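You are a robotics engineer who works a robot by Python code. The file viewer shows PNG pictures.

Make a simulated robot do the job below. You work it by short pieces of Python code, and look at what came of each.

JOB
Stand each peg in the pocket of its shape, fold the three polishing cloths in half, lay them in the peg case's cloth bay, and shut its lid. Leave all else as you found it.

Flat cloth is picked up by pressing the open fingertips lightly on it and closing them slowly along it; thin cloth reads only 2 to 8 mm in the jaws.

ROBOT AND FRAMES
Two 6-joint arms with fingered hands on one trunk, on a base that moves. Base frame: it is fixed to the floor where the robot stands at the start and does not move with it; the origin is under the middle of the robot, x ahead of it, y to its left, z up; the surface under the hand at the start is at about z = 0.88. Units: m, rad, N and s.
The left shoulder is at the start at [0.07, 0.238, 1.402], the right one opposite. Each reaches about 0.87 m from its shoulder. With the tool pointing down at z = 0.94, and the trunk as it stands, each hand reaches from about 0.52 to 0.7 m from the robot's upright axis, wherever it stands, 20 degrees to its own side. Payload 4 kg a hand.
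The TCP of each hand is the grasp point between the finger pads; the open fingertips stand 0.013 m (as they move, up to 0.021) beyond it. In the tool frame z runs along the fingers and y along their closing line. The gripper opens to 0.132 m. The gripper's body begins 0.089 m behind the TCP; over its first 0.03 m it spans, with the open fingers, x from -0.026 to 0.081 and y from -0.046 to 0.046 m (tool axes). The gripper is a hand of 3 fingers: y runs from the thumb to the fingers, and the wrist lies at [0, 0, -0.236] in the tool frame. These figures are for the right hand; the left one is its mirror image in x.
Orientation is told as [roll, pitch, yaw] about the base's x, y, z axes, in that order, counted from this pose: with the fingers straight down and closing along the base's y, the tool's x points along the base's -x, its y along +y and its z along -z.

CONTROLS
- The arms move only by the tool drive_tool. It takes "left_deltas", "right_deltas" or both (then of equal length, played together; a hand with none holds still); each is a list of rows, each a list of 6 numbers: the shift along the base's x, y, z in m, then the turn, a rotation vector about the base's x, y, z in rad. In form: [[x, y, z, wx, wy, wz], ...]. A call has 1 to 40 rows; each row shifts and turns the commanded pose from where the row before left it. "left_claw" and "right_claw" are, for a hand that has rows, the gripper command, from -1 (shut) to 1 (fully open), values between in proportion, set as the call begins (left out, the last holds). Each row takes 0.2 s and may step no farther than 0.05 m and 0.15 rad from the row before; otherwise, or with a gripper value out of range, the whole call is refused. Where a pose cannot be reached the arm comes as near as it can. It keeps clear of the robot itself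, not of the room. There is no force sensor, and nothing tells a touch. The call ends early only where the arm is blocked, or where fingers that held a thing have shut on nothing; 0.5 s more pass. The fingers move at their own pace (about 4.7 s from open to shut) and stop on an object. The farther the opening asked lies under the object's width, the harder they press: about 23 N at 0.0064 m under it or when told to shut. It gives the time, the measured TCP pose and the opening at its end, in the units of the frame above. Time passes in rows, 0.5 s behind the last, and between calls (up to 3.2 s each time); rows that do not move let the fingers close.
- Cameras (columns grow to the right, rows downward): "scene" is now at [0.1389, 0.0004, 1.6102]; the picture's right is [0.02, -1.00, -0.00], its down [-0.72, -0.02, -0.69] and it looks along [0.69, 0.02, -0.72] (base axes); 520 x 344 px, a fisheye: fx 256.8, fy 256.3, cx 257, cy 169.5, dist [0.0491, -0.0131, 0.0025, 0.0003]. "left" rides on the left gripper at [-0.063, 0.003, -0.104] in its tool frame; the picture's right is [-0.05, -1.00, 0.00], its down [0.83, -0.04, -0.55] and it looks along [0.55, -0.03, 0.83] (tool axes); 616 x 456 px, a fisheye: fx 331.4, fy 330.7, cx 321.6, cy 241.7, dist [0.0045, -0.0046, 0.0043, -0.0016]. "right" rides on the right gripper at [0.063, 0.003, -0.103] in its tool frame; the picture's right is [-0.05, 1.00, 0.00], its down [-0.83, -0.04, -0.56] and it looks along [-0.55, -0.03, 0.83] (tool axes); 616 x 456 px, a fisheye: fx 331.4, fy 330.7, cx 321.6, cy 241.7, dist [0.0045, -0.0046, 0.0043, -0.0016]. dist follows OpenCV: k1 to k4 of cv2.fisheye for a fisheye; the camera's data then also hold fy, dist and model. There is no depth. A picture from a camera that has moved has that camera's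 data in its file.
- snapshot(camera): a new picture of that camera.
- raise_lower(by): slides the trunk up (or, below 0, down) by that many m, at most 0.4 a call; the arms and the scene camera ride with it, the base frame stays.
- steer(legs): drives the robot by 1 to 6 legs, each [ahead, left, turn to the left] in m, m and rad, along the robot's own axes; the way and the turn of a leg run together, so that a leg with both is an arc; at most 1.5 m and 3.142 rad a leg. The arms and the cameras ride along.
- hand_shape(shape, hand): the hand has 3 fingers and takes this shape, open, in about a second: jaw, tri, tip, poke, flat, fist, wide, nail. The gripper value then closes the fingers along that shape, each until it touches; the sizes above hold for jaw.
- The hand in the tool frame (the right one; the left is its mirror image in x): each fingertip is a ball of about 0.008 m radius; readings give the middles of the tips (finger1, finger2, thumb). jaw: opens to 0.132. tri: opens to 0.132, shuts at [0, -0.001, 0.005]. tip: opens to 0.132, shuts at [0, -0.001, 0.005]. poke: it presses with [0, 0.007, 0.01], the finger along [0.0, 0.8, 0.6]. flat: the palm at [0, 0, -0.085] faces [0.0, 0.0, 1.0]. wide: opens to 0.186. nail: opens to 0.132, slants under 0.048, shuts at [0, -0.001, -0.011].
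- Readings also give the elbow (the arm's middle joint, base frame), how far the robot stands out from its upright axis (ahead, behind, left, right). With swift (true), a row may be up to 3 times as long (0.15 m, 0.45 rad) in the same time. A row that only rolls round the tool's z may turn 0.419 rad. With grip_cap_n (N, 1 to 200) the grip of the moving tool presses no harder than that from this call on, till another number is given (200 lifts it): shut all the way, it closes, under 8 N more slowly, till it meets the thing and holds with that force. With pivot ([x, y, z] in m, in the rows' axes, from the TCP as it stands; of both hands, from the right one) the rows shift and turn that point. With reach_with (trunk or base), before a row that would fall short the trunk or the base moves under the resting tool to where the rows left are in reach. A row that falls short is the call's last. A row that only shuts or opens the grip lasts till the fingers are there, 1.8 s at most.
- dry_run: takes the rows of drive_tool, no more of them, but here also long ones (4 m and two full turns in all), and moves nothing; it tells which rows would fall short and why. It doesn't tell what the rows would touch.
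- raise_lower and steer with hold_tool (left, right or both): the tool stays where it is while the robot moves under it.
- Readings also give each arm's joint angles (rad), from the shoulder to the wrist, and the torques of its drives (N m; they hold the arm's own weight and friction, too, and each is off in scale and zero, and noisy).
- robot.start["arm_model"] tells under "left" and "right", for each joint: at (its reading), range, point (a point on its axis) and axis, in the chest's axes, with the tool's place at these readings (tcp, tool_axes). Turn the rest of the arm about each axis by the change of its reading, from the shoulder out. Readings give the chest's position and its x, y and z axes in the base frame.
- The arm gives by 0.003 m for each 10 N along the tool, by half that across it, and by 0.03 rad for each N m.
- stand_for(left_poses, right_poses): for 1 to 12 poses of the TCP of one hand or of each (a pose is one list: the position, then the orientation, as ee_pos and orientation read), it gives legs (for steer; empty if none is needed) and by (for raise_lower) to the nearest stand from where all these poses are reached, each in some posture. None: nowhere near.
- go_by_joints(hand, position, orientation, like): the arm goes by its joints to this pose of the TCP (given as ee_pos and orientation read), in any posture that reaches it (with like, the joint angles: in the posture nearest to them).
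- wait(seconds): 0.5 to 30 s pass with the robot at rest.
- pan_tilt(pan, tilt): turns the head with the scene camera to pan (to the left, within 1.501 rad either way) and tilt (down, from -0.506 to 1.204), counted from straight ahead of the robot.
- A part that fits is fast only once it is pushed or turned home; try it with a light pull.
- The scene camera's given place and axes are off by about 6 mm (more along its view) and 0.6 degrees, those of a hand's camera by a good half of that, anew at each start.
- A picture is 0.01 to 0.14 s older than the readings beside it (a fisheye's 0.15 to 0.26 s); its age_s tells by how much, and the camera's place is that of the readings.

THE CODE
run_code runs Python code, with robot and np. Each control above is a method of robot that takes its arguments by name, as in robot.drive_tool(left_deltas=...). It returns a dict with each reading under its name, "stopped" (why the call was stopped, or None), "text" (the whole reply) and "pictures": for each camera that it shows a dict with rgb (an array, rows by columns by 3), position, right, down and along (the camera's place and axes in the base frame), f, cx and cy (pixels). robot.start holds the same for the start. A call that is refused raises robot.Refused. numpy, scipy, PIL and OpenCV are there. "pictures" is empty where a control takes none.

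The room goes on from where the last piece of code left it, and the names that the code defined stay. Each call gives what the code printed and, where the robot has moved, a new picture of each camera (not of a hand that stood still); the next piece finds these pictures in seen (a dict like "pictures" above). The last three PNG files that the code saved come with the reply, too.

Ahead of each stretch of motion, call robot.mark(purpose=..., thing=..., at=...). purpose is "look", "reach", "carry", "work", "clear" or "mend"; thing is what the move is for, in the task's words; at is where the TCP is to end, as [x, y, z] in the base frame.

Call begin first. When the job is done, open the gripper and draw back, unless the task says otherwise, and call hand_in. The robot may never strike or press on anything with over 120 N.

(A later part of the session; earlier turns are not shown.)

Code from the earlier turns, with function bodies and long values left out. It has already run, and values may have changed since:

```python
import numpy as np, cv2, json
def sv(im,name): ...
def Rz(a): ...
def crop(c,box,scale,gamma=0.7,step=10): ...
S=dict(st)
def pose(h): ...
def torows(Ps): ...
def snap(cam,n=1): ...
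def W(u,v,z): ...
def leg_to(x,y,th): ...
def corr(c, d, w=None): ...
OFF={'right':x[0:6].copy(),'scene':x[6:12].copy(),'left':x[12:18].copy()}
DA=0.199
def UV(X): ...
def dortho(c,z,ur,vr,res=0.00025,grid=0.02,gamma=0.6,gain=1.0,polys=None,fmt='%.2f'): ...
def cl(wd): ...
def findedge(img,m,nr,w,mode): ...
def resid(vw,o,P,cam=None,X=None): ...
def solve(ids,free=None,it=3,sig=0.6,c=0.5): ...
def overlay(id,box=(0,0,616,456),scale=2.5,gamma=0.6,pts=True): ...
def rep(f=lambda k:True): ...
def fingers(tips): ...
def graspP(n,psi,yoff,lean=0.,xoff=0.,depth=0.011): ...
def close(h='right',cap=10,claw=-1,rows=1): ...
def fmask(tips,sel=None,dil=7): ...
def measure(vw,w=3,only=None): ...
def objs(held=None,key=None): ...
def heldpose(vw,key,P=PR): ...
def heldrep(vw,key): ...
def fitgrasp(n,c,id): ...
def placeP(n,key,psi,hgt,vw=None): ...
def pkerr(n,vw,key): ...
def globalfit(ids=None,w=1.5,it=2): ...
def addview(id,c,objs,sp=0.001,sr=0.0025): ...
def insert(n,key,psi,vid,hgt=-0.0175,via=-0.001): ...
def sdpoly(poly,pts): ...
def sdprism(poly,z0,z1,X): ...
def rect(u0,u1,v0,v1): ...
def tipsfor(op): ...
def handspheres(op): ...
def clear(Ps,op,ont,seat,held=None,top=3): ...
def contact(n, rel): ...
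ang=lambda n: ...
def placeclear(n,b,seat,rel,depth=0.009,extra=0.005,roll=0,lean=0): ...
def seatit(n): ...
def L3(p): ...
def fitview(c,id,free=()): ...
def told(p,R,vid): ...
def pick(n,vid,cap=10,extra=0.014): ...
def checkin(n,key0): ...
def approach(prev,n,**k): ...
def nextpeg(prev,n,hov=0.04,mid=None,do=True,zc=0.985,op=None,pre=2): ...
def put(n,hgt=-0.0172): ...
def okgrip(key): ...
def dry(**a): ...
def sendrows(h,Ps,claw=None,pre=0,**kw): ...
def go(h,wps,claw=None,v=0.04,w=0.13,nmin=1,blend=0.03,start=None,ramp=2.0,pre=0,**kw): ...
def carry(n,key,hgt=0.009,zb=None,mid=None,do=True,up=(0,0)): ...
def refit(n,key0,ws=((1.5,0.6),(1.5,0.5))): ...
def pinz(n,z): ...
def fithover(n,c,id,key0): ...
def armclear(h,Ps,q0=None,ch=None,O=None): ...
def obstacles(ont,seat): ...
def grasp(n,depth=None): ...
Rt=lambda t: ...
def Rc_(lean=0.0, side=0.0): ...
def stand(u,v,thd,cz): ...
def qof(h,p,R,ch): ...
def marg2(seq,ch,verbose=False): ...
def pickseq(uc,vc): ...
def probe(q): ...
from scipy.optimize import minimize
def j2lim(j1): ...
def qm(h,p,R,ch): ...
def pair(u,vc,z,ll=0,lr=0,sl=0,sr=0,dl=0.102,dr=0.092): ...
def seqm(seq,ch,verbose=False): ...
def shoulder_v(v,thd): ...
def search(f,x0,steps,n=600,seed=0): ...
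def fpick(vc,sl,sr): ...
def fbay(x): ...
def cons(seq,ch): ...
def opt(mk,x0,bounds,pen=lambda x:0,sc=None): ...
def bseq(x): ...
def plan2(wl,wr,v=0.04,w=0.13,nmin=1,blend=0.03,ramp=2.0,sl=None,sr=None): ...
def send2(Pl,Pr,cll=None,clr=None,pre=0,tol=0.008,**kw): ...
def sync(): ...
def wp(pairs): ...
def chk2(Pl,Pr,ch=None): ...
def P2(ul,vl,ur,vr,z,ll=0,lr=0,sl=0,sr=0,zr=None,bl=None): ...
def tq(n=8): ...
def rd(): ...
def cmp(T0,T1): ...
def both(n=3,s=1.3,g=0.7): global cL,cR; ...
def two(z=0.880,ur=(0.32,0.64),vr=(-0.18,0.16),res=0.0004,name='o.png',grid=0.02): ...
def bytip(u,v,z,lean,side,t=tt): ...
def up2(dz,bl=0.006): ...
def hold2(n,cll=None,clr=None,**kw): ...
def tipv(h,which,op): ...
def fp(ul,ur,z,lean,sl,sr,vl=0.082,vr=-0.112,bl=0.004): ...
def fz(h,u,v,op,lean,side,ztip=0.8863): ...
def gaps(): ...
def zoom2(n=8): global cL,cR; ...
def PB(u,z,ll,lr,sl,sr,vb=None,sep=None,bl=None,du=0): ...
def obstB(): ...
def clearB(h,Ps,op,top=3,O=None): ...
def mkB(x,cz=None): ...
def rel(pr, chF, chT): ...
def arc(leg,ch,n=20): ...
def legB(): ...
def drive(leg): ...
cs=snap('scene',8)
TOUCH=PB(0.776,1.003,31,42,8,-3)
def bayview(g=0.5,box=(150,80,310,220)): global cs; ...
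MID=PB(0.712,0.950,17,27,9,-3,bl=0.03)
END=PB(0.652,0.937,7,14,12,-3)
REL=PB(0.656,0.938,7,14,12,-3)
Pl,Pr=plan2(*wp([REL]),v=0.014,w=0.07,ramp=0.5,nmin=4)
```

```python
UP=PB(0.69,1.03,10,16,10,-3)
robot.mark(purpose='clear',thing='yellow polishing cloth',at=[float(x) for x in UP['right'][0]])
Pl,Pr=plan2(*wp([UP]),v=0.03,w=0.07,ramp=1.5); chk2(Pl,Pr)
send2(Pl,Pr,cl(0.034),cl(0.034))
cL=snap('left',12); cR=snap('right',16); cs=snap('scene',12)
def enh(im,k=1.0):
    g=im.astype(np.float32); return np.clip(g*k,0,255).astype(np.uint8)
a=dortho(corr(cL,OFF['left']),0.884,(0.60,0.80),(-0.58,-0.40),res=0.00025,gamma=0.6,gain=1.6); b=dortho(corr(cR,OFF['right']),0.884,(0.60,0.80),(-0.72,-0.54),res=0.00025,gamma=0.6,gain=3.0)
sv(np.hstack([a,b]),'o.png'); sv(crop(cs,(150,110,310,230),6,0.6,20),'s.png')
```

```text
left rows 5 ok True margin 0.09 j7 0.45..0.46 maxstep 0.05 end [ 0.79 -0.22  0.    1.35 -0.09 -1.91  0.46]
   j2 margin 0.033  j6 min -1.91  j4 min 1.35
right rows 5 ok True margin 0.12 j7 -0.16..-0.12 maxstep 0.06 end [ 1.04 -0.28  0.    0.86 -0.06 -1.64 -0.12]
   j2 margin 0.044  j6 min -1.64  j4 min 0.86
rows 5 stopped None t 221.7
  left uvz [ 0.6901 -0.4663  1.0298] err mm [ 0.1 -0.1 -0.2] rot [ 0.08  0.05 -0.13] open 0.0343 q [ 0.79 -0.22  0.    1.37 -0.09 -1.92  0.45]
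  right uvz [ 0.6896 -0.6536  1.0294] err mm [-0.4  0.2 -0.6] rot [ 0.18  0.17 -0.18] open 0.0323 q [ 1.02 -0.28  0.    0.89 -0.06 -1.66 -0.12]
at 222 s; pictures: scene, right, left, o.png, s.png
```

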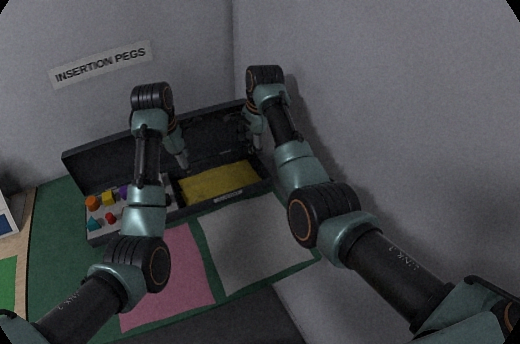

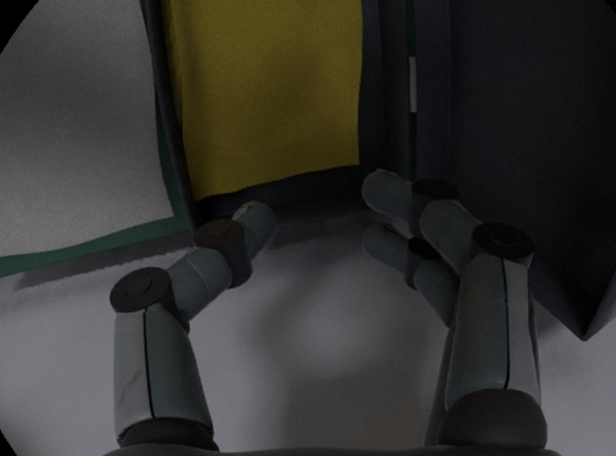

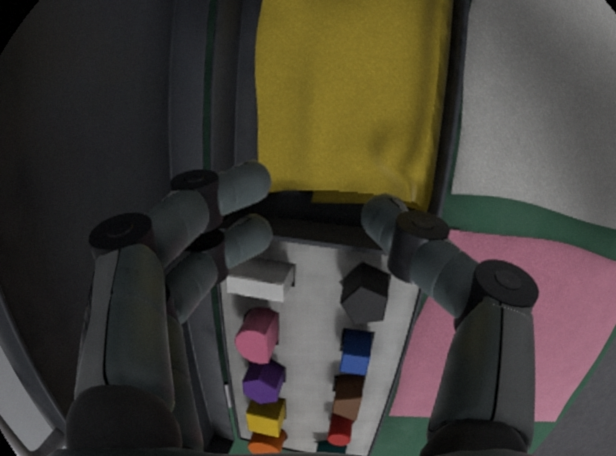

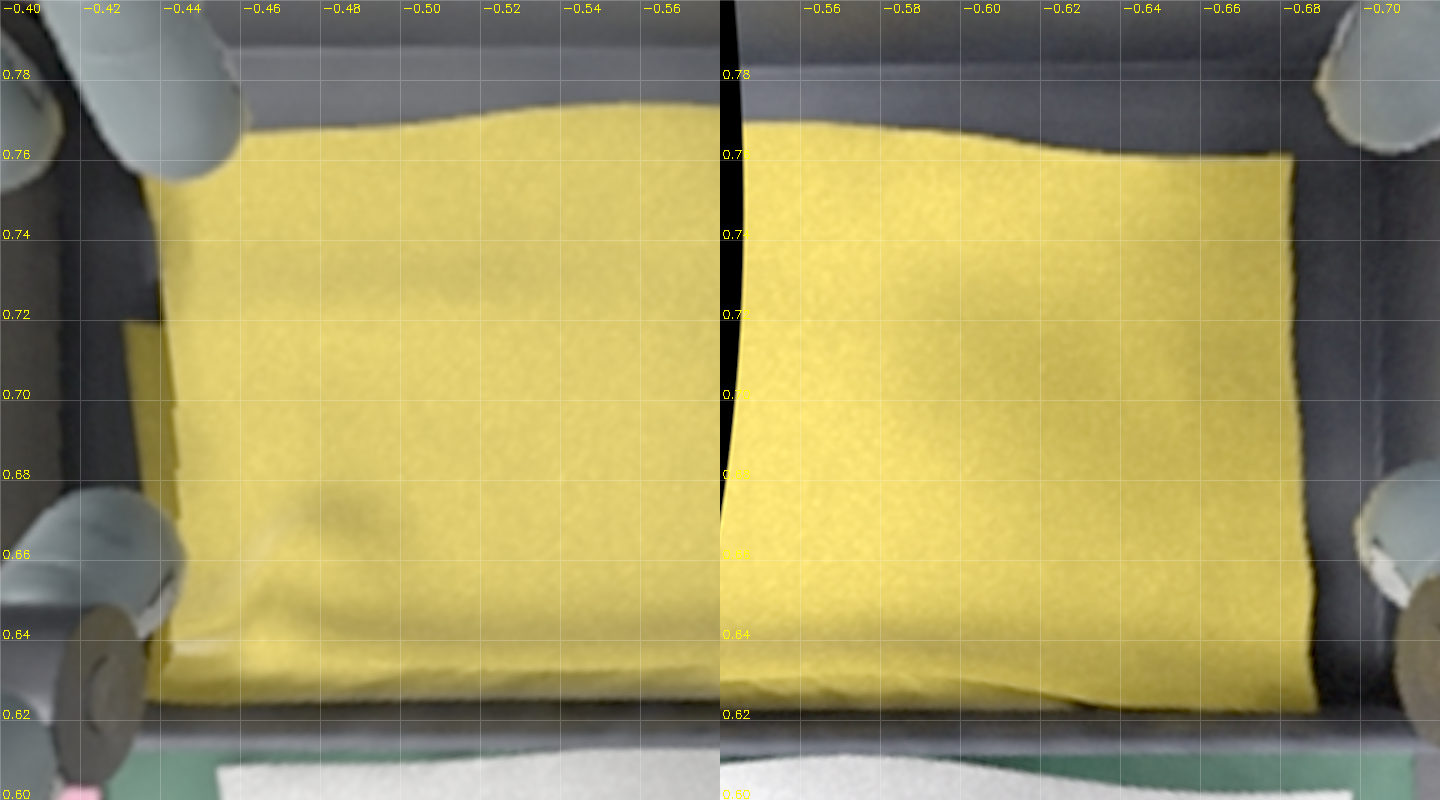

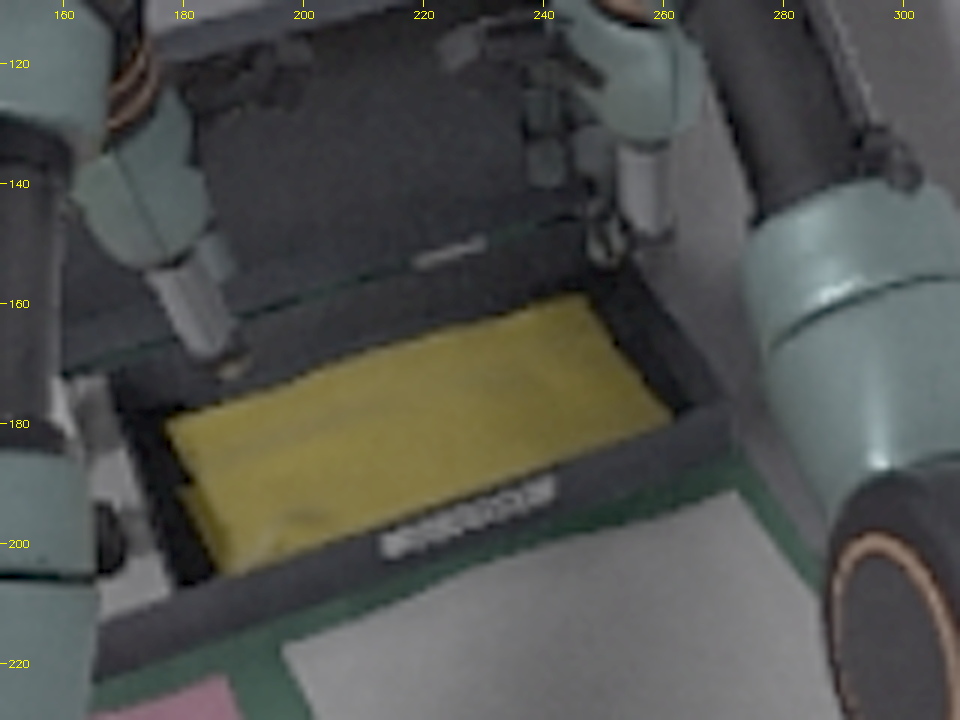

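```python
op=0.018; th=tipv('left','thumb',op)
def tp(u,z,ll,lr,sl=10,sr=-3,vl=-0.468,vr=-0.652,bl=None):
    d={'left':bytip(u,vl,z,ll,sl,th),'right':bytip(u,vr,z,lr,sr,th)}
    if bl is not None: d['bl']=bl
    return d
for u in (0.668,0.675,0.682):
    e=tp(u,0.8955,9,16); print(u,clearB('left',[e['left']],op,2),clearB('right',[e['right']],op,2))
e=tp(0.732,0.8955,20,29); print(clearB('left',[e['left']],op,3),clearB('right',[e['right']],op,3))
Pl,Pr=plan2(*wp([tp(0.680,0.915,9,17,bl=0.008),tp(0.680,0.8935,9,17,bl=0.001),tp(0.732,0.8935,20,29)]),v=0.02,w=0.07,ramp=1.5); chk2(Pl,Pr)
print(robot.dry_run(left_deltas=torows(Pl),right_deltas=torows(Pr))['text'][:200])
```

```text
0.668 [('floor', 6.3), ('front', 7.7)] [('front', 1.7), ('floor', 6.3)]
0.675 [('floor', 6.3), ('front', 13.2)] [('floor', 6.3), ('front', 6.6)]
0.682 [('floor', 6.3), ('front', 18.4)] [('floor', 6.3), ('front', 11.5)]
[('back', 2.8), ('floor', 6.3), ('board', 28.8)] [('floor', 6.3), ('back', 9.4), ('rwall', 23.9)]
left rows 11 ok True margin 0.09 j7 0.45..0.46 maxstep 0.07 end [ 0.71 -0.17  0.    1.05 -0.13 -1.38  0.46]
   j2 margin 0.087  j6 min -1.91  j4 min 1.05
right rows 11 ok True margin 0.12 j7 -0.14..-0.12 maxstep 0.12 end [ 1.11 -0.25  0.    0.26  0.01 -0.89 -0.14]
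   j2 margin 0.075  j6 min -1.64  j4 min 0.26
every row is in reach
left fingertips at the last pose, as now bent (base frame): [[0.852, -0.316, 0.909], [0.847, -0.293, 0.905], [0.803, -0.317, 0.891]]
right fingertips at the last pose, as now ben
at 222 s; pictures: scene
```

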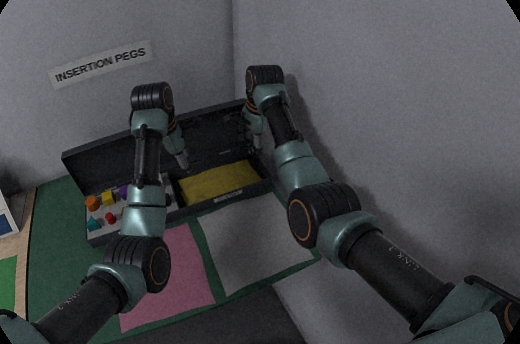

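```python
robot.mark(purpose='mend',thing='yellow polishing cloth: even up the fold',at=[float(x) for x in tp(0.696,0.8955,14,24)['right'][0]])
Pl,Pr=plan2(*wp([tp(0.679,0.912,9,18,bl=0.008),tp(0.678,0.8935,9,18)]),v=0.022,w=0.07,ramp=2.5)
print(clearB('left',Pl,0.02,2),clearB('right',Pr,0.02,2))
send2(Pl,Pr,cl(op),cl(op))
for h in('left','right'): p,R=pose(h); print(h,'thumb',np.round(UV(p+R@np.array(S[h+'_fingertips'][2])),4))
def bay2(z=0.886,n=8):
    global cL,cR
    cL=snap('left',n); cR=snap('right',n)
    a=dortho(corr(cL,OFF['left']),z,(0.60,0.80),(-0.58,-0.40),res=0.00025,gamma=0.6,gain=1.6); b=dortho(corr(cR,OFF['right']),z,(0.60,0.80),(-0.72,-0.54),res=0.00025,gamma=0.6,gain=3.0)
    sv(np.hstack([a,b]),'o.png')
bay2()
```

```text
[('floor', 4.1), ('front', 13.7)] [('floor', 4.0), ('front', 4.7)]
rows 8 stopped None t 223.8
  left uvz [ 0.6935 -0.4678  0.9046] err mm [-1.7 -1.   4.4] rot [-0.29 -0.17  0.01] open 0.0188 q [ 0.67 -0.18  0.    1.15 -0.05 -1.61  0.45]
  right uvz [ 0.6931 -0.6529  0.9065] err mm [-0.8 -0.4  3.6] rot [-0.02 -0.29 -0.03] open 0.0175 q [ 0.94 -0.26  0.    0.65 -0.06 -1.29 -0.14]
left thumb [ 0.6789 -0.4686  0.8995]
right thumb [ 0.6793 -0.6526  0.8995]
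at 224 s; pictures: scene, right, left, o.png
```

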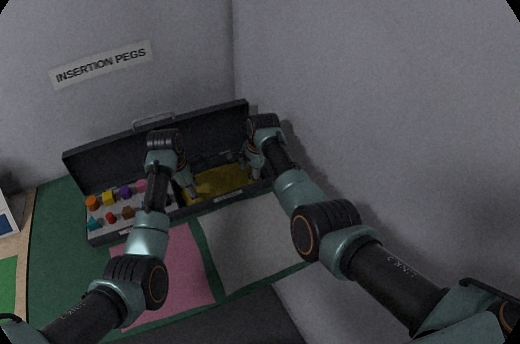

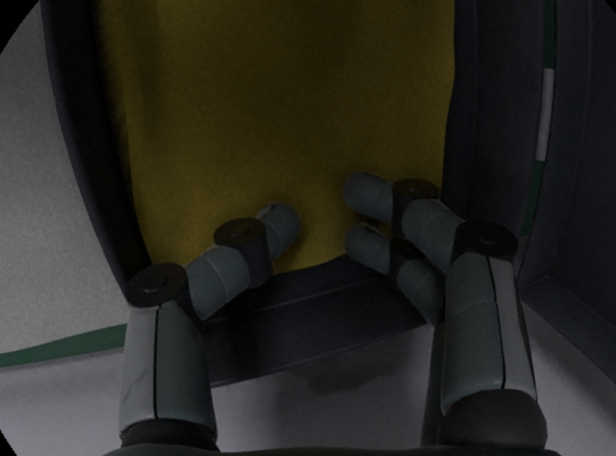

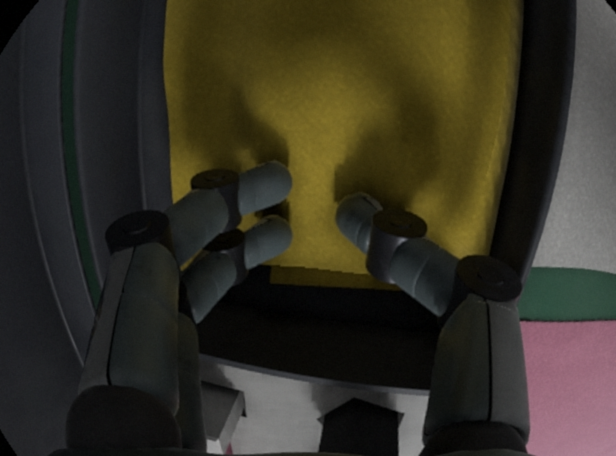

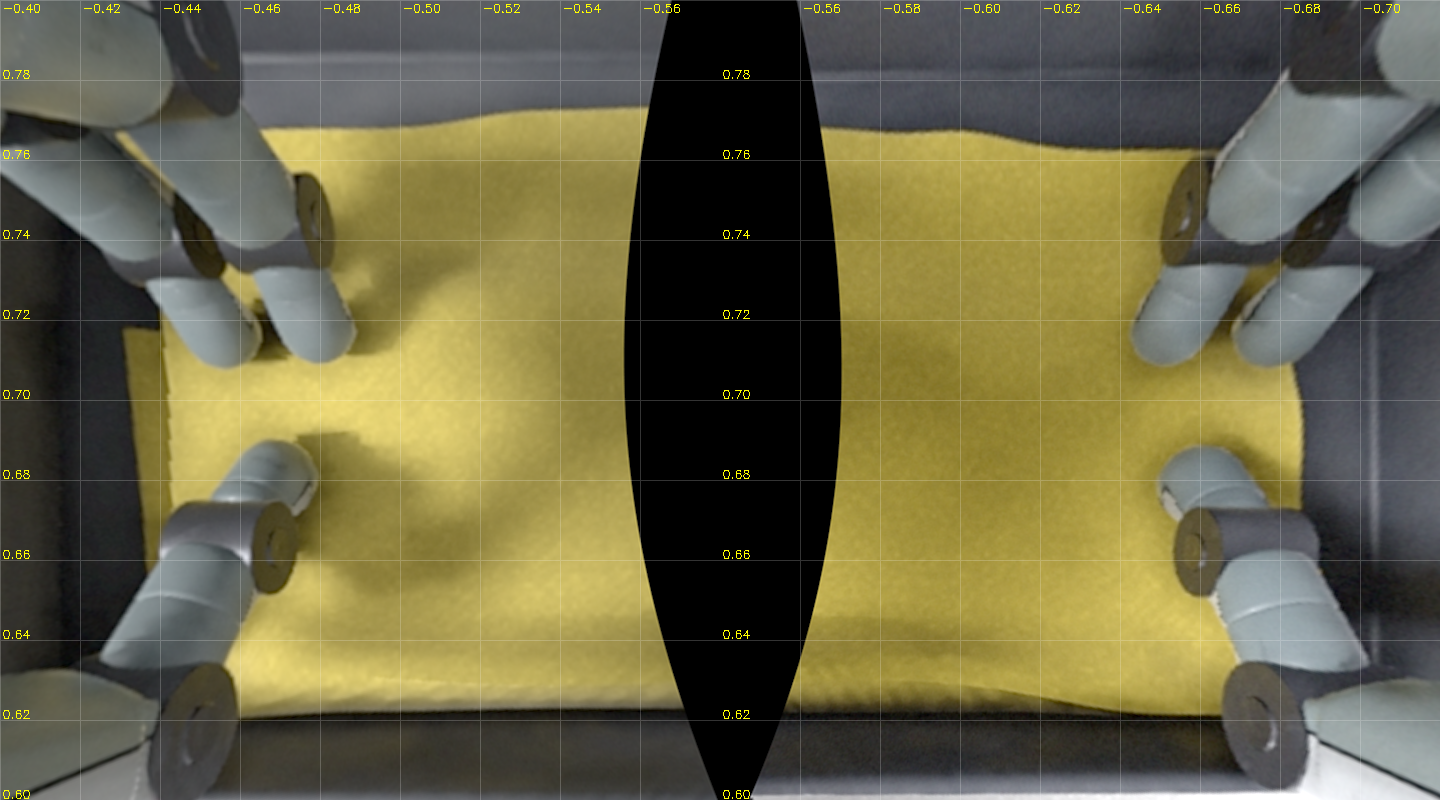

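```python
Pl,Pr=plan2(*wp([tp(0.679,0.8957,9.5,19,bl=0.001),tp(0.697,0.8957,14,24)]),v=0.007,w=0.07,ramp=1.0)
send2(Pl,Pr)
def thumbs():
    for h in('left','right'): p,R=pose(h); print(h,'tips uvz',np.round(UV(p+np.array(S[h+'_fingertips'])@R.T),4).tolist())
thumbs(); bay2()
```

```text
rows 4 stopped None t 225.1
  left uvz [ 0.7121 -0.4677  0.908 ] err mm [-1.4 -1.1  4.2] rot [-0.01  0.19 -0.16] open 0.0178 q [ 0.67 -0.19  0.    1.15 -0.1  -1.54  0.45]
  right uvz [ 0.7114 -0.6531  0.9101] err mm [-0.4 -0.6  3.4] rot [ 0.13 -0.16  0.09] open 0.0178 q [ 0.9  -0.26  0.    0.7  -0.04 -1.2  -0.15]
left tips uvz [[0.7298, -0.4798, 0.9096], [0.73, -0.4558, 0.9048], [0.6947, -0.4698, 0.9002]]
right tips uvz [[0.7293, -0.6419, 0.9119], [0.7293, -0.6651, 0.9116], [0.6955, -0.6527, 0.8991]]
at 225 s; pictures: scene, right, left, o.png
```

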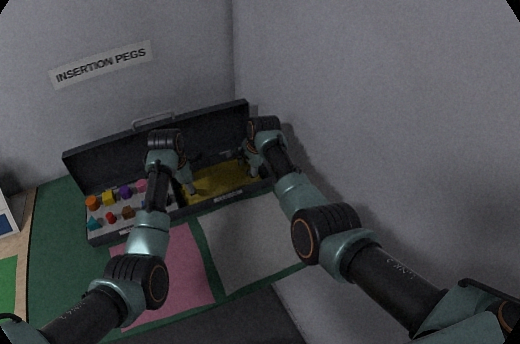

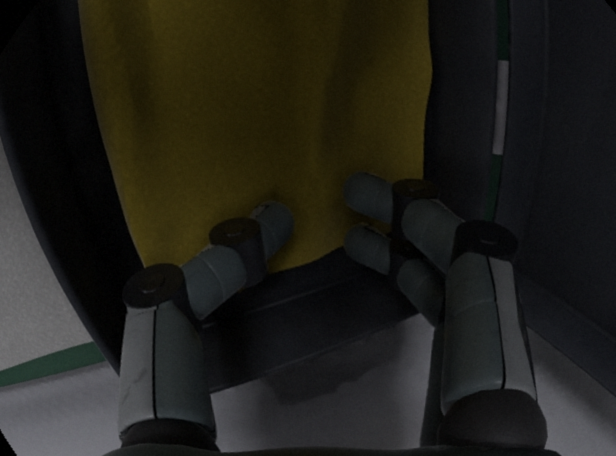

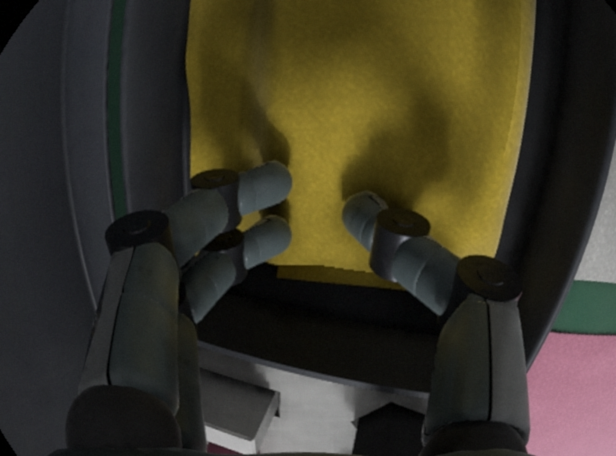

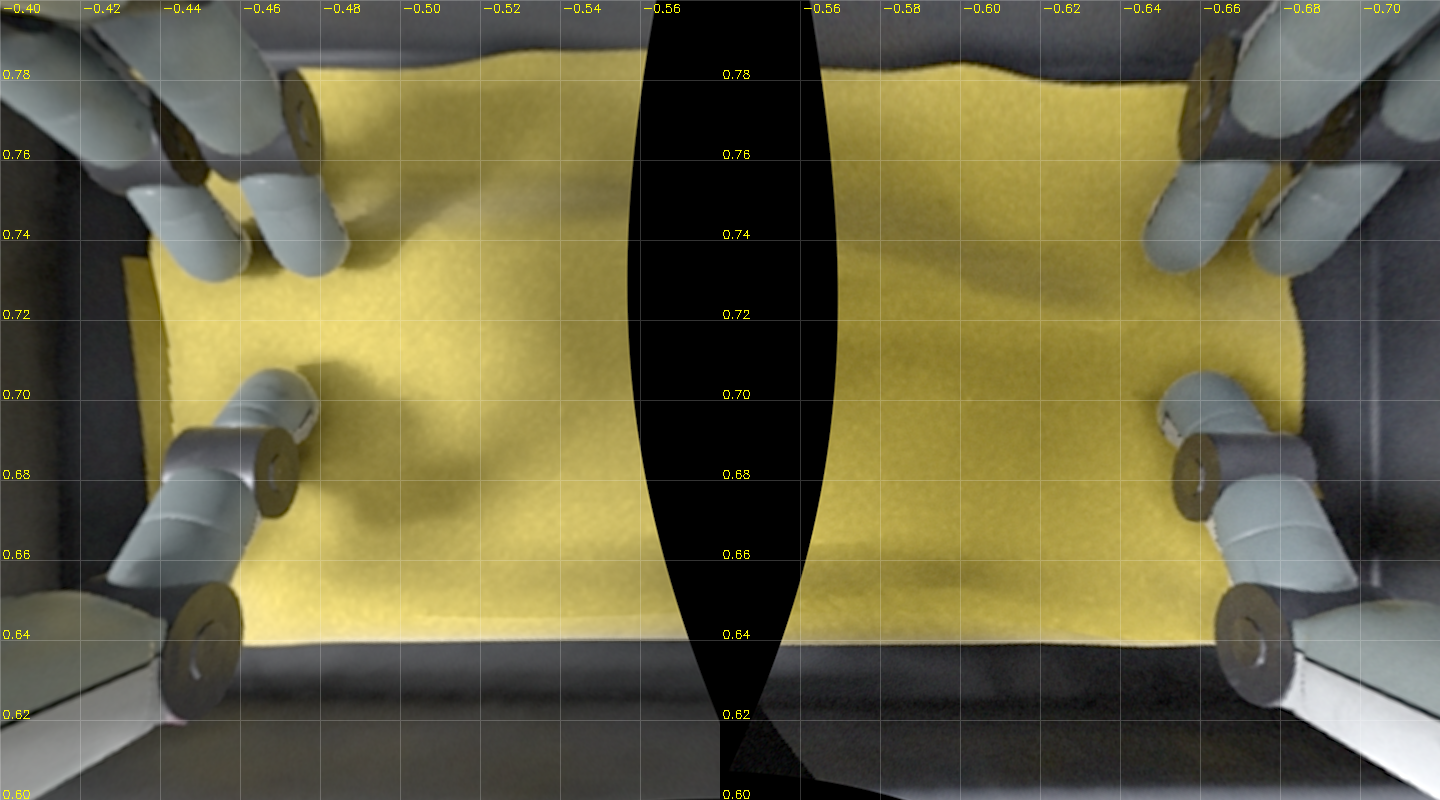

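```python
def mkM(x):
    u,v,th,cz,sl,sr,lh_l,lh_r,lf_l,lf_r,le_l,le_r,sl2=x
    seq=[PB(0.669,0.906,-6,-6,sl,sr,sep=0.184),PB(0.719,0.902,-9,-9,sl,sr,sep=0.184),PB(0.69,0.903,-9,-9,sl,sr,sep=0.184),
         PB(0.762,1.115,lh_l,lh_r,sl2,-3,sep=0.184),PB(0.645,0.995,lf_l,lf_r,sl2,-3,sep=0.184),PB(0.738,0.917,le_l,le_r,sl2,-3,sep=0.184)]
    return seq,stand(u,v,th,cz)
bM=[(0.05,0.25),(-0.5,-0.3),(-35,-5),(1.2,1.49),(0,6),(-3,3),(0,30),(0,30),(-20,10),(-20,10),(8,25),(10,25),(0,16)]
scM=[0.1,0.1,10,0.1]+[10]*9
xm,m=opt(mkM,[0.16,-0.365,-20,1.35,5,-2,8,10,-12,-10,10,15,12],bM,sc=scM); print(np.round(xm,3),m); seqm(*mkM(xm),True)
```

```text
[  0.181  -0.369 -24.978   1.35    6.     -3.     14.575  10.     -5.88  -17.415  10.     10.182  16.   ] -0.07847342598096431
   left -0.078 [ 0.31 -0.26  0.    1.6  -0.12 -1.95  0.48]
   right -0.079 [ 0.69 -0.36  0.    0.95 -0.25 -1.78 -0.23]
   left 0.046 [ 0.48 -0.15  0.    1.34  0.04 -1.91  0.51]
   right -0.291 [ 0.98 -0.33  0.    0.43 -0.15 -1.61 -0.12]
   left -0.003 [ 0.4  -0.2   0.    1.46 -0.02 -1.95  0.51]
   right -0.013 [ 0.89 -0.34  0.    0.59 -0.18 -1.67 -0.16]
   left -0.372 [ 0.6  -0.2   0.    1.88 -0.07 -2.01  0.51]
   right -0.05 [ 1.01 -0.4   0.    1.04 -0.14 -1.91 -0.16]
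   left -0.494 [ 0.29 -0.26  0.    1.92  0.05 -2.01  0.52]
   right -0.389 [ 0.83 -0.38  0.    0.96 -0.28 -2.01 -0.23]
   left 0.015 [ 0.26 -0.17  0.    1.68  0.01 -1.67  0.48]
   right -0.078 [ 0.7  -0.36  0.    0.95 -0.18 -1.52 -0.22]
at 225 s; pictures: none, as the robot has not moved
```

```python
def mkG(x,poses):
    u,v,th,cz,sl,sr=x
    return [PB(uu,z,l,l,sl,sr,sep=0.184) for uu,z,l in poses],stand(u,v,th,cz)
for poses in ([(0.669,0.906,-6),(0.719,0.902,-9),(0.69,0.903,-9)],[(0.719,0.902,-8),(0.69,0.903,-8)]):
  for slm in (6,12):
    for th0,cz0 in((-20,1.31),(-25,1.42)):
        xm,m=opt(lambda x:mkG(x,poses),[0.16,-0.365,th0,cz0,5,-2],[(0.05,0.3),(-0.5,-0.3),(-40,-5),(1.2,1.49),(0,slm),(-3,3)],sc=[0.1,0.1,10,0.1,10,10]); print(len(poses),slm,np.round(xm,3),round(m,3))
```

```text
3 6 [  0.162  -0.369 -24.373   1.277   6.     -3.   ] -0.062
3 6 [  0.162  -0.369 -24.373   1.277   6.     -3.   ] -0.062
3 12 [  0.161  -0.367 -23.145   1.276  12.     -3.   ] -0.043
3 12 [  0.161  -0.367 -23.145   1.276  12.     -3.   ] -0.043
2 6 [  0.175  -0.368 -24.074   1.307   6.     -3.   ] -0.02
2 6 [  0.16   -0.366 -21.927   1.291   6.      2.94 ] -0.021
2 12 [  0.173  -0.367 -22.806   1.305  12.     -3.   ] -0.003
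2 12 [  0.173  -0.367 -22.806   1.305  12.     -3.   ] -0.003
at 225 s; pictures: none, as the robot has not moved
```

```python
def mkG2(x,us,lr,ll,vl=-0.466,vr=-0.652):
    u,v,th,cz,sl,sr=x
    return [P2(uu,vl,uu-0.003,vr,0.903,ll,lr,sl,sr) for uu in us],stand(u,v,th,cz)
for us in ([0.719,0.69],[0.719,0.669]):
  for slm,ll in ((14,-4),(20,-2),(26,0)):
    for lr in(-8,-5):
        f=lambda x:mkG2(x,us,lr,ll)
        xm,m=opt(f,[0.16,-0.365,-20,1.31,slm,-2],[(0.05,0.3),(-0.5,-0.3),(-40,-5),(1.2,1.49),(0,slm),(-6,3)],sc=[0.1,0.1,10,0.1,10,10]); print(us,slm,lr,np.round(xm,3),round(m,3),np.round(cons(*f(xm)),2))
```

```text
[0.719, 0.69] 14 -8 [  0.173  -0.368 -23.848   1.293  14.     -6.   ] 0.0 [0.07 0.02 0.56 0.05 0.16 0.   0.   0.   0.65 0.   0.07 0.11]
[0.719, 0.69] 14 -5 [  0.161  -0.367 -23.064   1.294  14.     -6.   ] 0.012 [0.09 0.03 0.5  0.06 0.17 0.01 0.01 0.01 0.6  0.01 0.09 0.12]
[0.719, 0.69] 20 -8 [  0.17   -0.367 -22.73    1.278  20.     -6.   ] 0.018 [0.09 0.04 0.61 0.06 0.12 0.02 0.02 0.02 0.7  0.02 0.04 0.13]
[0.719, 0.69] 20 -5 [  0.157  -0.366 -22.091   1.279  20.     -6.   ] 0.028 [0.1  0.05 0.55 0.07 0.14 0.03 0.03 0.03 0.65 0.03 0.06 0.14]
[0.719, 0.69] 26 -8 [  0.169  -0.366 -21.649   1.278  26.     -6.   ] 0.035 [0.09 0.08 0.64 0.08 0.11 0.03 0.03 0.06 0.74 0.03 0.03 0.15]
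[0.719, 0.69] 26 -5 [  0.155  -0.366 -21.016   1.27   26.     -6.   ] 0.046 [0.11 0.08 0.59 0.09 0.12 0.05 0.05 0.06 0.69 0.05 0.05 0.16]
[0.719, 0.669] 14 -8 [  0.165  -0.368 -24.072   1.28   14.     -6.   ] -0.025 [ 0.1   0.01  0.55  0.07  0.21 -0.03 -0.03 -0.03  0.71 -0.03  0.03  0.17]
[0.719, 0.669] 14 -5 [  0.152  -0.368 -23.358   1.281  14.     -6.   ] -0.014 [ 0.12  0.02  0.5   0.07  0.2  -0.01 -0.01 -0.01  0.66 -0.01  0.05  0.18]
[0.719, 0.669] 20 -8 [  0.162  -0.367 -23.005   1.266  20.     -6.   ] -0.007 [ 0.11  0.03  0.6   0.07  0.15 -0.01 -0.01 -0.01  0.77 -0.01  0.01  0.19]
[0.719, 0.669] 20 -5 [  0.149  -0.367 -22.332   1.267  20.     -6.   ] 0.004 [0.13 0.04 0.55 0.08 0.16 0.   0.   0.   0.71 0.   0.03 0.2 ]
[0.719, 0.669] 26 -8 [  0.164  -0.366 -21.928   1.277  26.     -6.   ] 0.008 [0.11 0.08 0.63 0.08 0.13 0.01 0.01 0.05 0.8  0.01 0.01 0.2 ]
[0.719, 0.669] 26 -5 [  0.15   -0.366 -21.279   1.269  26.     -6.   ] 0.02 [0.13 0.08 0.58 0.09 0.14 0.02 0.02 0.05 0.75 0.02 0.02 0.21]
at 225 s; pictures: none, as the robot has not moved
```

```python
f=lambda x:mkG2(x,[0.713,0.689],-7,-2)
xm,m=opt(f,[0.16,-0.365,-20,1.31,20,-2],[(0.05,0.3),(-0.5,-0.3),(-40,-5),(1.3106,1.3108),(0,20),(-5,3)],sc=[0.1,0.1,10,0.1,10,10]); print(np.round(xm,3),round(m,3),np.round(cons(*f(xm)),2))
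xm2,m=opt(f,[0.16,-0.365,-20,1.31,20,-2],[(0.05,0.3),(-0.5,-0.3),(-40,-5),(1.2,1.45),(0,20),(-5,3)],sc=[0.1,0.1,10,0.1,10,10]); print(np.round(xm2,3),round(m,3),np.round(cons(*f(xm2)),2))
seq,chM=f(xm)
for s in seq: print(clearB('left',[s['left']],0.02,3),clearB('right',[s['right']],0.02,4))
hop=[tp(0.700,0.909,15,26,bl=0.004),tp(0.721,0.909,20,32,bl=0.004),tp(0.722,0.8968,20,32,bl=0.001),tp(0.678,0.8968,9,18)]
Pl,Pr=plan2(*wp(hop),v=0.011,w=0.07,ramp=1.0); chk2(Pl,Pr); print(clearB('left',Pl,op,3),clearB('right',Pr,op,3))
print(np.round([UV(p+R@th)[[0,2]] for p,R in Pr],3).tolist())
```

```text
[  0.166  -0.367 -22.37    1.311  20.     -5.   ] 0.02 [0.07 0.08 0.57 0.06 0.16 0.02 0.02 0.07 0.64 0.02 0.09 0.11]
[  0.159  -0.367 -22.197   1.278  20.     -5.   ] 0.026 [0.09 0.04 0.58 0.06 0.12 0.03 0.03 0.03 0.66 0.03 0.06 0.12]
[('floor', 4.0), ('back', 20.6), ('board', 22.3)] [('floor', 5.2), ('room', 19.6), ('lidtop', 19.9), ('back', 21.0)]
[('floor', 4.0), ('front', 20.5), ('board', 22.3)] [('floor', 5.2), ('room', 19.6), ('rwall', 22.5), ('front', 22.9)]
left rows 9 ok True margin 0.21 j7 0.45..0.46 maxstep 0.05 end [ 0.69 -0.18  0.    1.12 -0.05 -1.6   0.45]
   j2 margin 0.090  j6 min -1.60  j4 min 1.10
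right rows 9 ok True margin 0.14 j7 -0.16..-0.14 maxstep 0.07 end [ 0.97 -0.25  0.    0.59 -0.05 -1.27 -0.14]
   j2 margin 0.069  j6 min -1.27  j4 min 0.59
[('floor', 6.5), ('back', 15.0), ('front', 16.3)] [('floor', 6.5), ('front', 7.4), ('back', 22.5)]
[[0.697, 0.896], [0.698, 0.902], [0.704, 0.909], [0.715, 0.909], [0.721, 0.903], [0.717, 0.897], [0.706, 0.897], [0.695, 0.897], [0.684, 0.897], [0.678, 0.897]]
at 225 s; pictures: none, as the robot has not moved
```

```python
e={'left':bytip(0.668,-0.468,0.8968,8,10,th),'right':bytip(0.6705,-0.652,0.8965,15,-3,th),'bl':0.001}
u_={'left':bytip(0.671,-0.468,0.925,8,10,th),'right':bytip(0.674,-0.652,0.925,15,-3,th)}
Pl,Pr=plan2(*wp([e]),v=0.008,w=0.07,ramp=1.0)
Pl2,Pr2=plan2(*wp([u_]),v=0.016,w=0.07,ramp=1.0,sl=Pl[-1],sr=Pr[-1])
Pl=Pl+[Pl[-1]]+Pl2[1:]; Pr=Pr+[Pr[-1]]+Pr2[1:]
chk2(Pl,Pr); print(clearB('left',Pl,op,2),clearB('right',Pr,op,2))
send2(Pl,Pr); bay2()
```

```text
left rows 8 ok True margin 0.21 j7 0.45..0.45 maxstep 0.04 end [ 0.7  -0.19  0.    1.19 -0.05 -1.69  0.45]
   j2 margin 0.085  j6 min -1.69  j4 min 1.12
right rows 8 ok True margin 0.14 j7 -0.15..-0.13 maxstep 0.04 end [ 1.02 -0.26  0.    0.59 -0.05 -1.37 -0.13]
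   j2 margin 0.081  j6 min -1.37  j4 min 0.52
[('floor', 6.5), ('front', 9.6)] [('front', 5.1), ('floor', 6.5)]
rows 8 stopped None t 227.3
  left uvz [ 0.6874 -0.4674  0.9309] err mm [-0.9 -0.5 -0.5] rot [-0.02 -0.03 -0.01] open 0.0182 q [ 0.68 -0.2   0.    1.23 -0.06 -1.71  0.45]
  right uvz [ 0.6906 -0.6524  0.9337] err mm [0.2 0.1 0.2] rot [ 0.23 -0.08 -0.13] open 0.0185 q [ 0.98 -0.26  0.    0.67 -0.06 -1.41 -0.13]
at 227 s; pictures: scene, right, left, o.png
```

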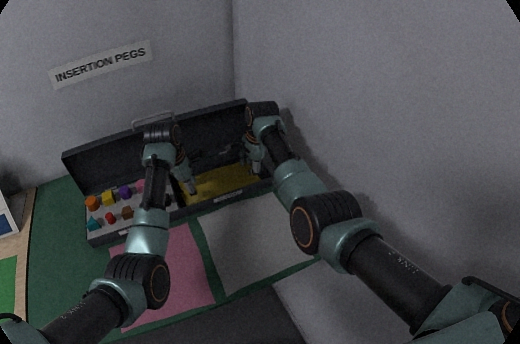

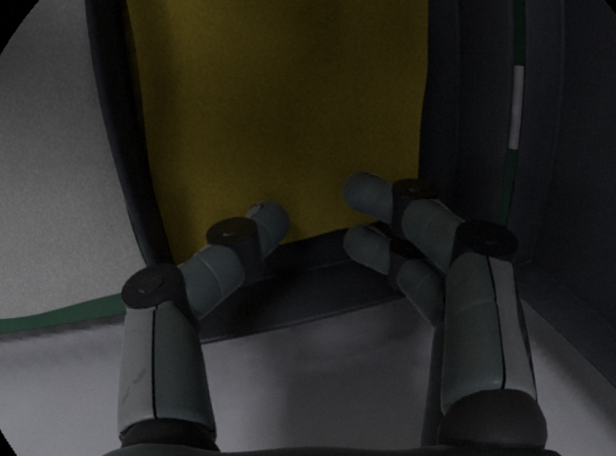

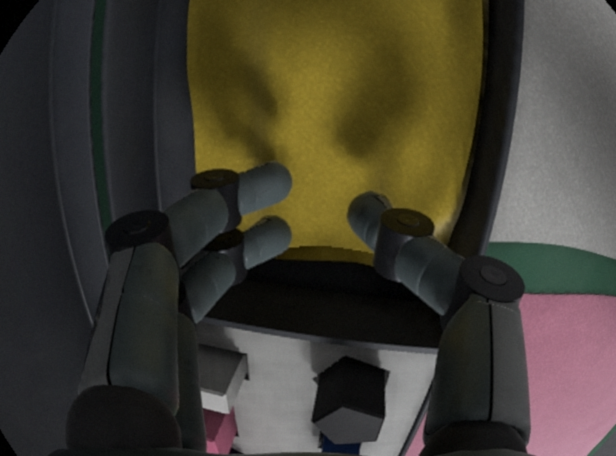

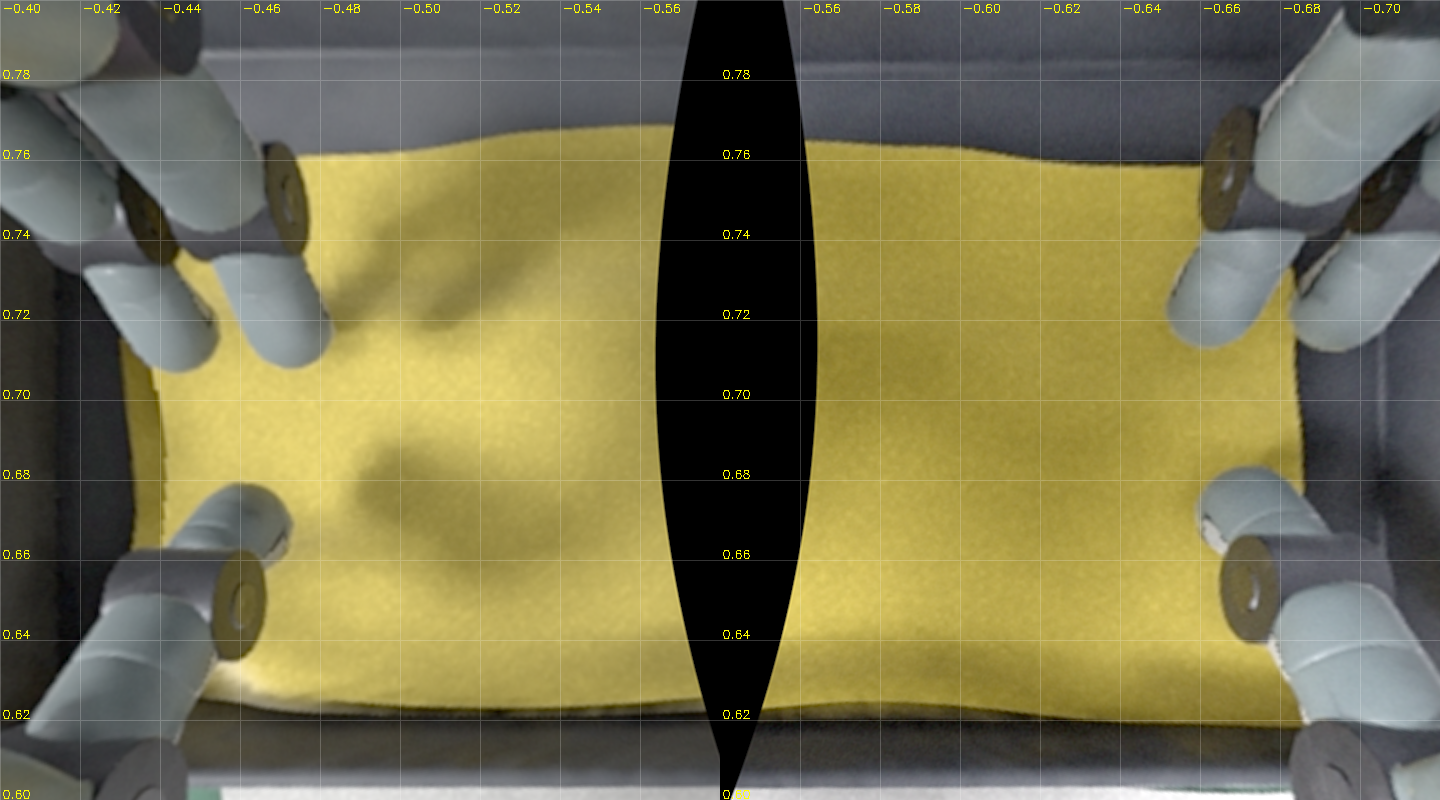

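```python
f=lambda x:mkG2(x,[0.731,0.707],-7,-2,vl=-0.468,vr=-0.650)
xm,m=opt(f,[0.18,-0.365,-22,1.3107,20,-4],[(0.05,0.3),(-0.5,-0.3),(-40,-5),(1.3106,1.3108),(0,20),(-5,3)],sc=[0.1,0.1,10,0.1,10,10]); print(np.round(xm,3),round(m,3),np.round(cons(*f(xm)),2))
seq,chM=f(xm)
for s in seq: print(clearB('left',[s['left']],0.02,3),clearB('right',[s['right']],0.02,4))
HOV=P2(0.722,-0.468,0.719,-0.650,0.948,-1,-4,21,-5); seqm([HOV],chM,True)
x0,y0,h0=S['robot x, y, heading']; chS=(np.array([x0,y0,S['chest position'][2]]),Rz(h0))
pre=rel(HOV,chM,chS)
for h in pre: print(h,np.round(UV(pre[h][0]),3))
Pl,Pr=plan2(*wp([PB(0.675,0.952,8,13,12,-3,sep=0.185,bl=0.015),pre]),v=0.025,w=0.08,ramp=1.5); chk2(Pl,Pr)
print(robot.dry_run(left_deltas=torows(Pl),right_deltas=torows(Pr))['text'][:200]); print(clearB('left',Pl,0.02,2),clearB('right',Pr,0.02,3))
t=W(xm[0],xm[1],0); legM=leg_to(t[0],t[1],DA+np.radians(xm[2])); print(legM)
path=[rel(pre,chS,c_) for c_ in arc(legM,chS)]
for h in('left','right'): print(h,clearB(h,[p[h] for p in path],0.02))
```

```text
[  0.184  -0.367 -22.38    1.311  20.     -5.   ] 0.017 [0.06 0.08 0.56 0.06 0.16 0.02 0.02 0.07 0.64 0.02 0.09 0.11]
[('floor', 4.0), ('back', 4.0), ('lidtop', 12.7)] [('back', 4.9), ('floor', 5.2), ('lidtop', 7.2), ('lidright', 11.1)]
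[('floor', 4.0), ('board', 24.1), ('back', 26.1)] [('floor', 5.2), ('room', 21.6), ('rwall', 24.5), ('lidtop', 24.6)]
   left 0.024 [ 0.41 -0.15  0.    1.69  0.21 -1.96  0.54]
   right 0.011 [ 0.87 -0.31  0.    0.91 -0.13 -1.89 -0.18]
left [ 0.58  -0.44   0.948]
right [ 0.586 -0.621  0.948]
left rows 7 ok True margin 0.04 j7 0.45..0.53 maxstep 0.11 end [ 0.4  -0.16  0.    1.72  0.21 -1.97  0.53]
   j2 margin 0.038  j6 min -1.97  j4 min 1.20
right rows 7 ok True margin 0.08 j7 -0.18..-0.13 maxstep 0.11 end [ 0.85 -0.32  0.    0.96 -0.14 -1.91 -0.18]
   j2 margin -0.002  j6 min -1.91  j4 min 0.63
right hand would fall short: row 7 (row 7: the arm would meet the robot's body; short by 0.009 m and 0.035 rad; the last pose is in reach with the trunk moved by 0.05 m; with reach_with the robot look
[('front', 9.5), ('board', 20.2)] [('front', 10.2), ('rwall', 27.5), ('room', 27.6)]
[0.13761674548425906, 0.05044103863701545, -0.04860969852581773]
left [('front', 6.6), ('board', 18.3), ('lidtop', 26.3)]
right [('front', 8.6), ('lidtop', 20.5), ('room', 21.5)]
at 227 s; pictures: scene
```

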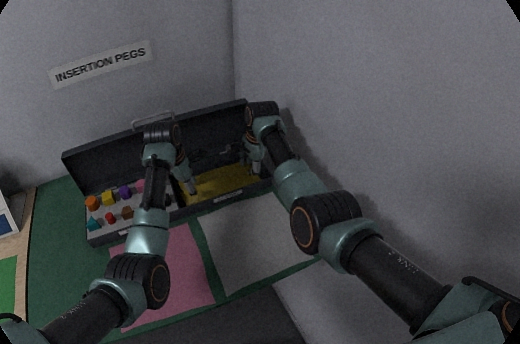

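```python
print(S['stands out'],S['right_elbow'],UV(np.array(S['right_elbow'])),UV(np.array(S['left_elbow'])))
cs=snap('scene',12); csc=corr(cs,OFF['scene'])
sv(crop(cs,(180,0,520,344),3,0.7,20),'s.png')
sv(dortho(csc,0.0,(0.2,1.1),(-0.95,-0.3),res=0.0012,grid=0.05,gamma=0.6,gain=1.3),'o.png')
```

```text
[0.76, 0.26, 0.3, 0.3] [0.428, -0.552, 1.163] [ 0.3104289  -0.62571711  1.163     ] [ 0.37135807 -0.2983005   1.085     ]
at 227 s; pictures: s.png, o.png
```

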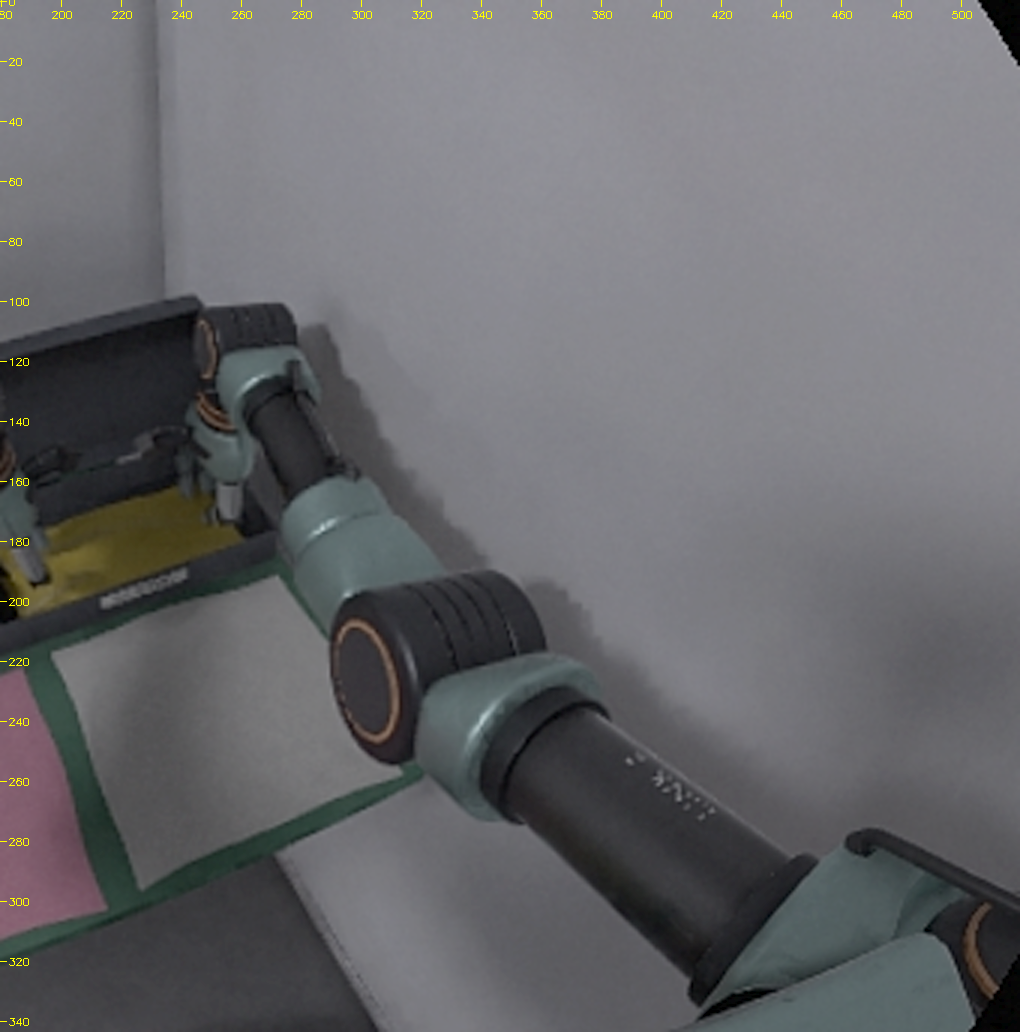

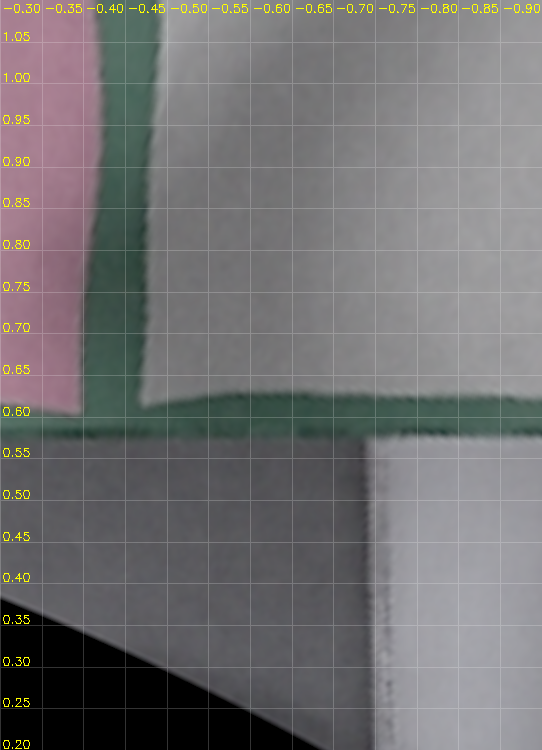

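```python
SHL=0.70
def opt(mk,x0,bounds,pen=lambda x:0,sc=None):
    sc=np.array(sc); f=lambda y:-y[-1]+pen(y[:-1]*sc)
    def cf(y):
        x=y[:-1]*sc; seq,ch=mk(x); return np.r_[cons(seq,ch)-y[-1],(shoulder_v(x[1],x[2])+SHL)*3]
    r=minimize(f,np.r_[np.array(x0)/sc,0],method='SLSQP',bounds=[(a/s,b/s) for (a,b),s in zip(bounds,sc)]+[(-1,1)],constraints=dict(type='ineq',fun=cf),options=dict(maxiter=60,eps=1e-4))
    return r.x[:-1]*sc,r.x[-1]
f=lambda x:mkG2(x,[0.731,0.707],-6.5,-1.5,vl=-0.468,vr=-0.650)
xm,m=opt(f,[0.18,-0.385,-20,1.3107,20,-4],[(0.05,0.3),(-0.5,-0.3),(-40,-5),(1.3106,1.3108),(0,22),(-5,3)],sc=[0.1,0.1,10,0.1,10,10]); print(np.round(xm,3),round(m,3),np.round(cons(*f(xm)),2))
seq,chM=f(xm); seqm(seq,chM,True)
HOV=P2(0.724,-0.468,0.726,-0.650,0.950,0,-5,22,-5); seqm([HOV],chM,True)
pre=rel(HOV,chM,chS)
Pl,Pr=plan2(*wp([PB(0.675,0.955,8,13,12,-3,sep=0.185,bl=0.015),pre]),v=0.025,w=0.08,ramp=1.5); chk2(Pl,Pr)
print(robot.dry_run(left_deltas=torows(Pl),right_deltas=torows(Pr))['text'][:200]); print(clearB('left',Pl,0.02,2),clearB('right',Pr,0.02,3))
t=W(xm[0],xm[1],0); legM=leg_to(t[0],t[1],DA+np.radians(xm[2])); print(legM)
path=[rel(pre,chS,c_) for c_ in arc(legM,chS)]
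for h in('left','right'): print(h,clearB(h,[p[h] for p in path],0.02))
```

```text
[  0.171  -0.384 -19.414   1.311  22.     -5.   ] 0.031 [0.08 0.1  0.52 0.07 0.15 0.03 0.03 0.08 0.6  0.03 0.09 0.12]
   left 0.081 [ 0.43 -0.12  0.    1.5   0.26 -1.81  0.46]
   right 0.057 [ 0.97 -0.27  0.    0.59 -0.08 -1.7  -0.11]
   left 0.032 [ 0.36 -0.16  0.    1.6   0.22 -1.85  0.46]
   right 0.031 [ 0.82 -0.28  0.    0.86 -0.12 -1.83 -0.15]
   left 0.037 [ 0.45 -0.15  0.    1.64  0.23 -1.93  0.49]
   right 0.046 [ 0.92 -0.29  0.    0.83 -0.1  -1.87 -0.13]
left rows 7 ok True margin 0.06 j7 0.45..0.49 maxstep 0.10 end [ 0.43 -0.16  0.    1.67  0.23 -1.94  0.49]
   j2 margin 0.048  j6 min -1.94  j4 min 1.20
right rows 7 ok True margin 0.11 j7 -0.14..-0.13 maxstep 0.11 end [ 0.9  -0.3   0.    0.88 -0.11 -1.9  -0.13]
   j2 margin 0.033  j6 min -1.90  j4 min 0.63
every row is in reach
left fingertips at the last pose, as now bent (base frame): [[0.686, -0.334, 0.95], [0.682, -0.313, 0.941], [0.648, -0.33, 0.946]]
right fingertips at the last pose, as now bent 
[('front', 9.6), ('board', 27.2)] [('front', 11.3), ('rwall', 27.5), ('room', 27.6)]
[0.13292916373378746, 0.026019578388488188, 0.0031584074254815964]
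left [('front', 8.7), ('lidtop', 25.6), ('board', 27.0)]
right [('front', 10.3), ('lidtop', 11.8), ('lidright', 20.0)]
at 227 s; pictures: scene
```

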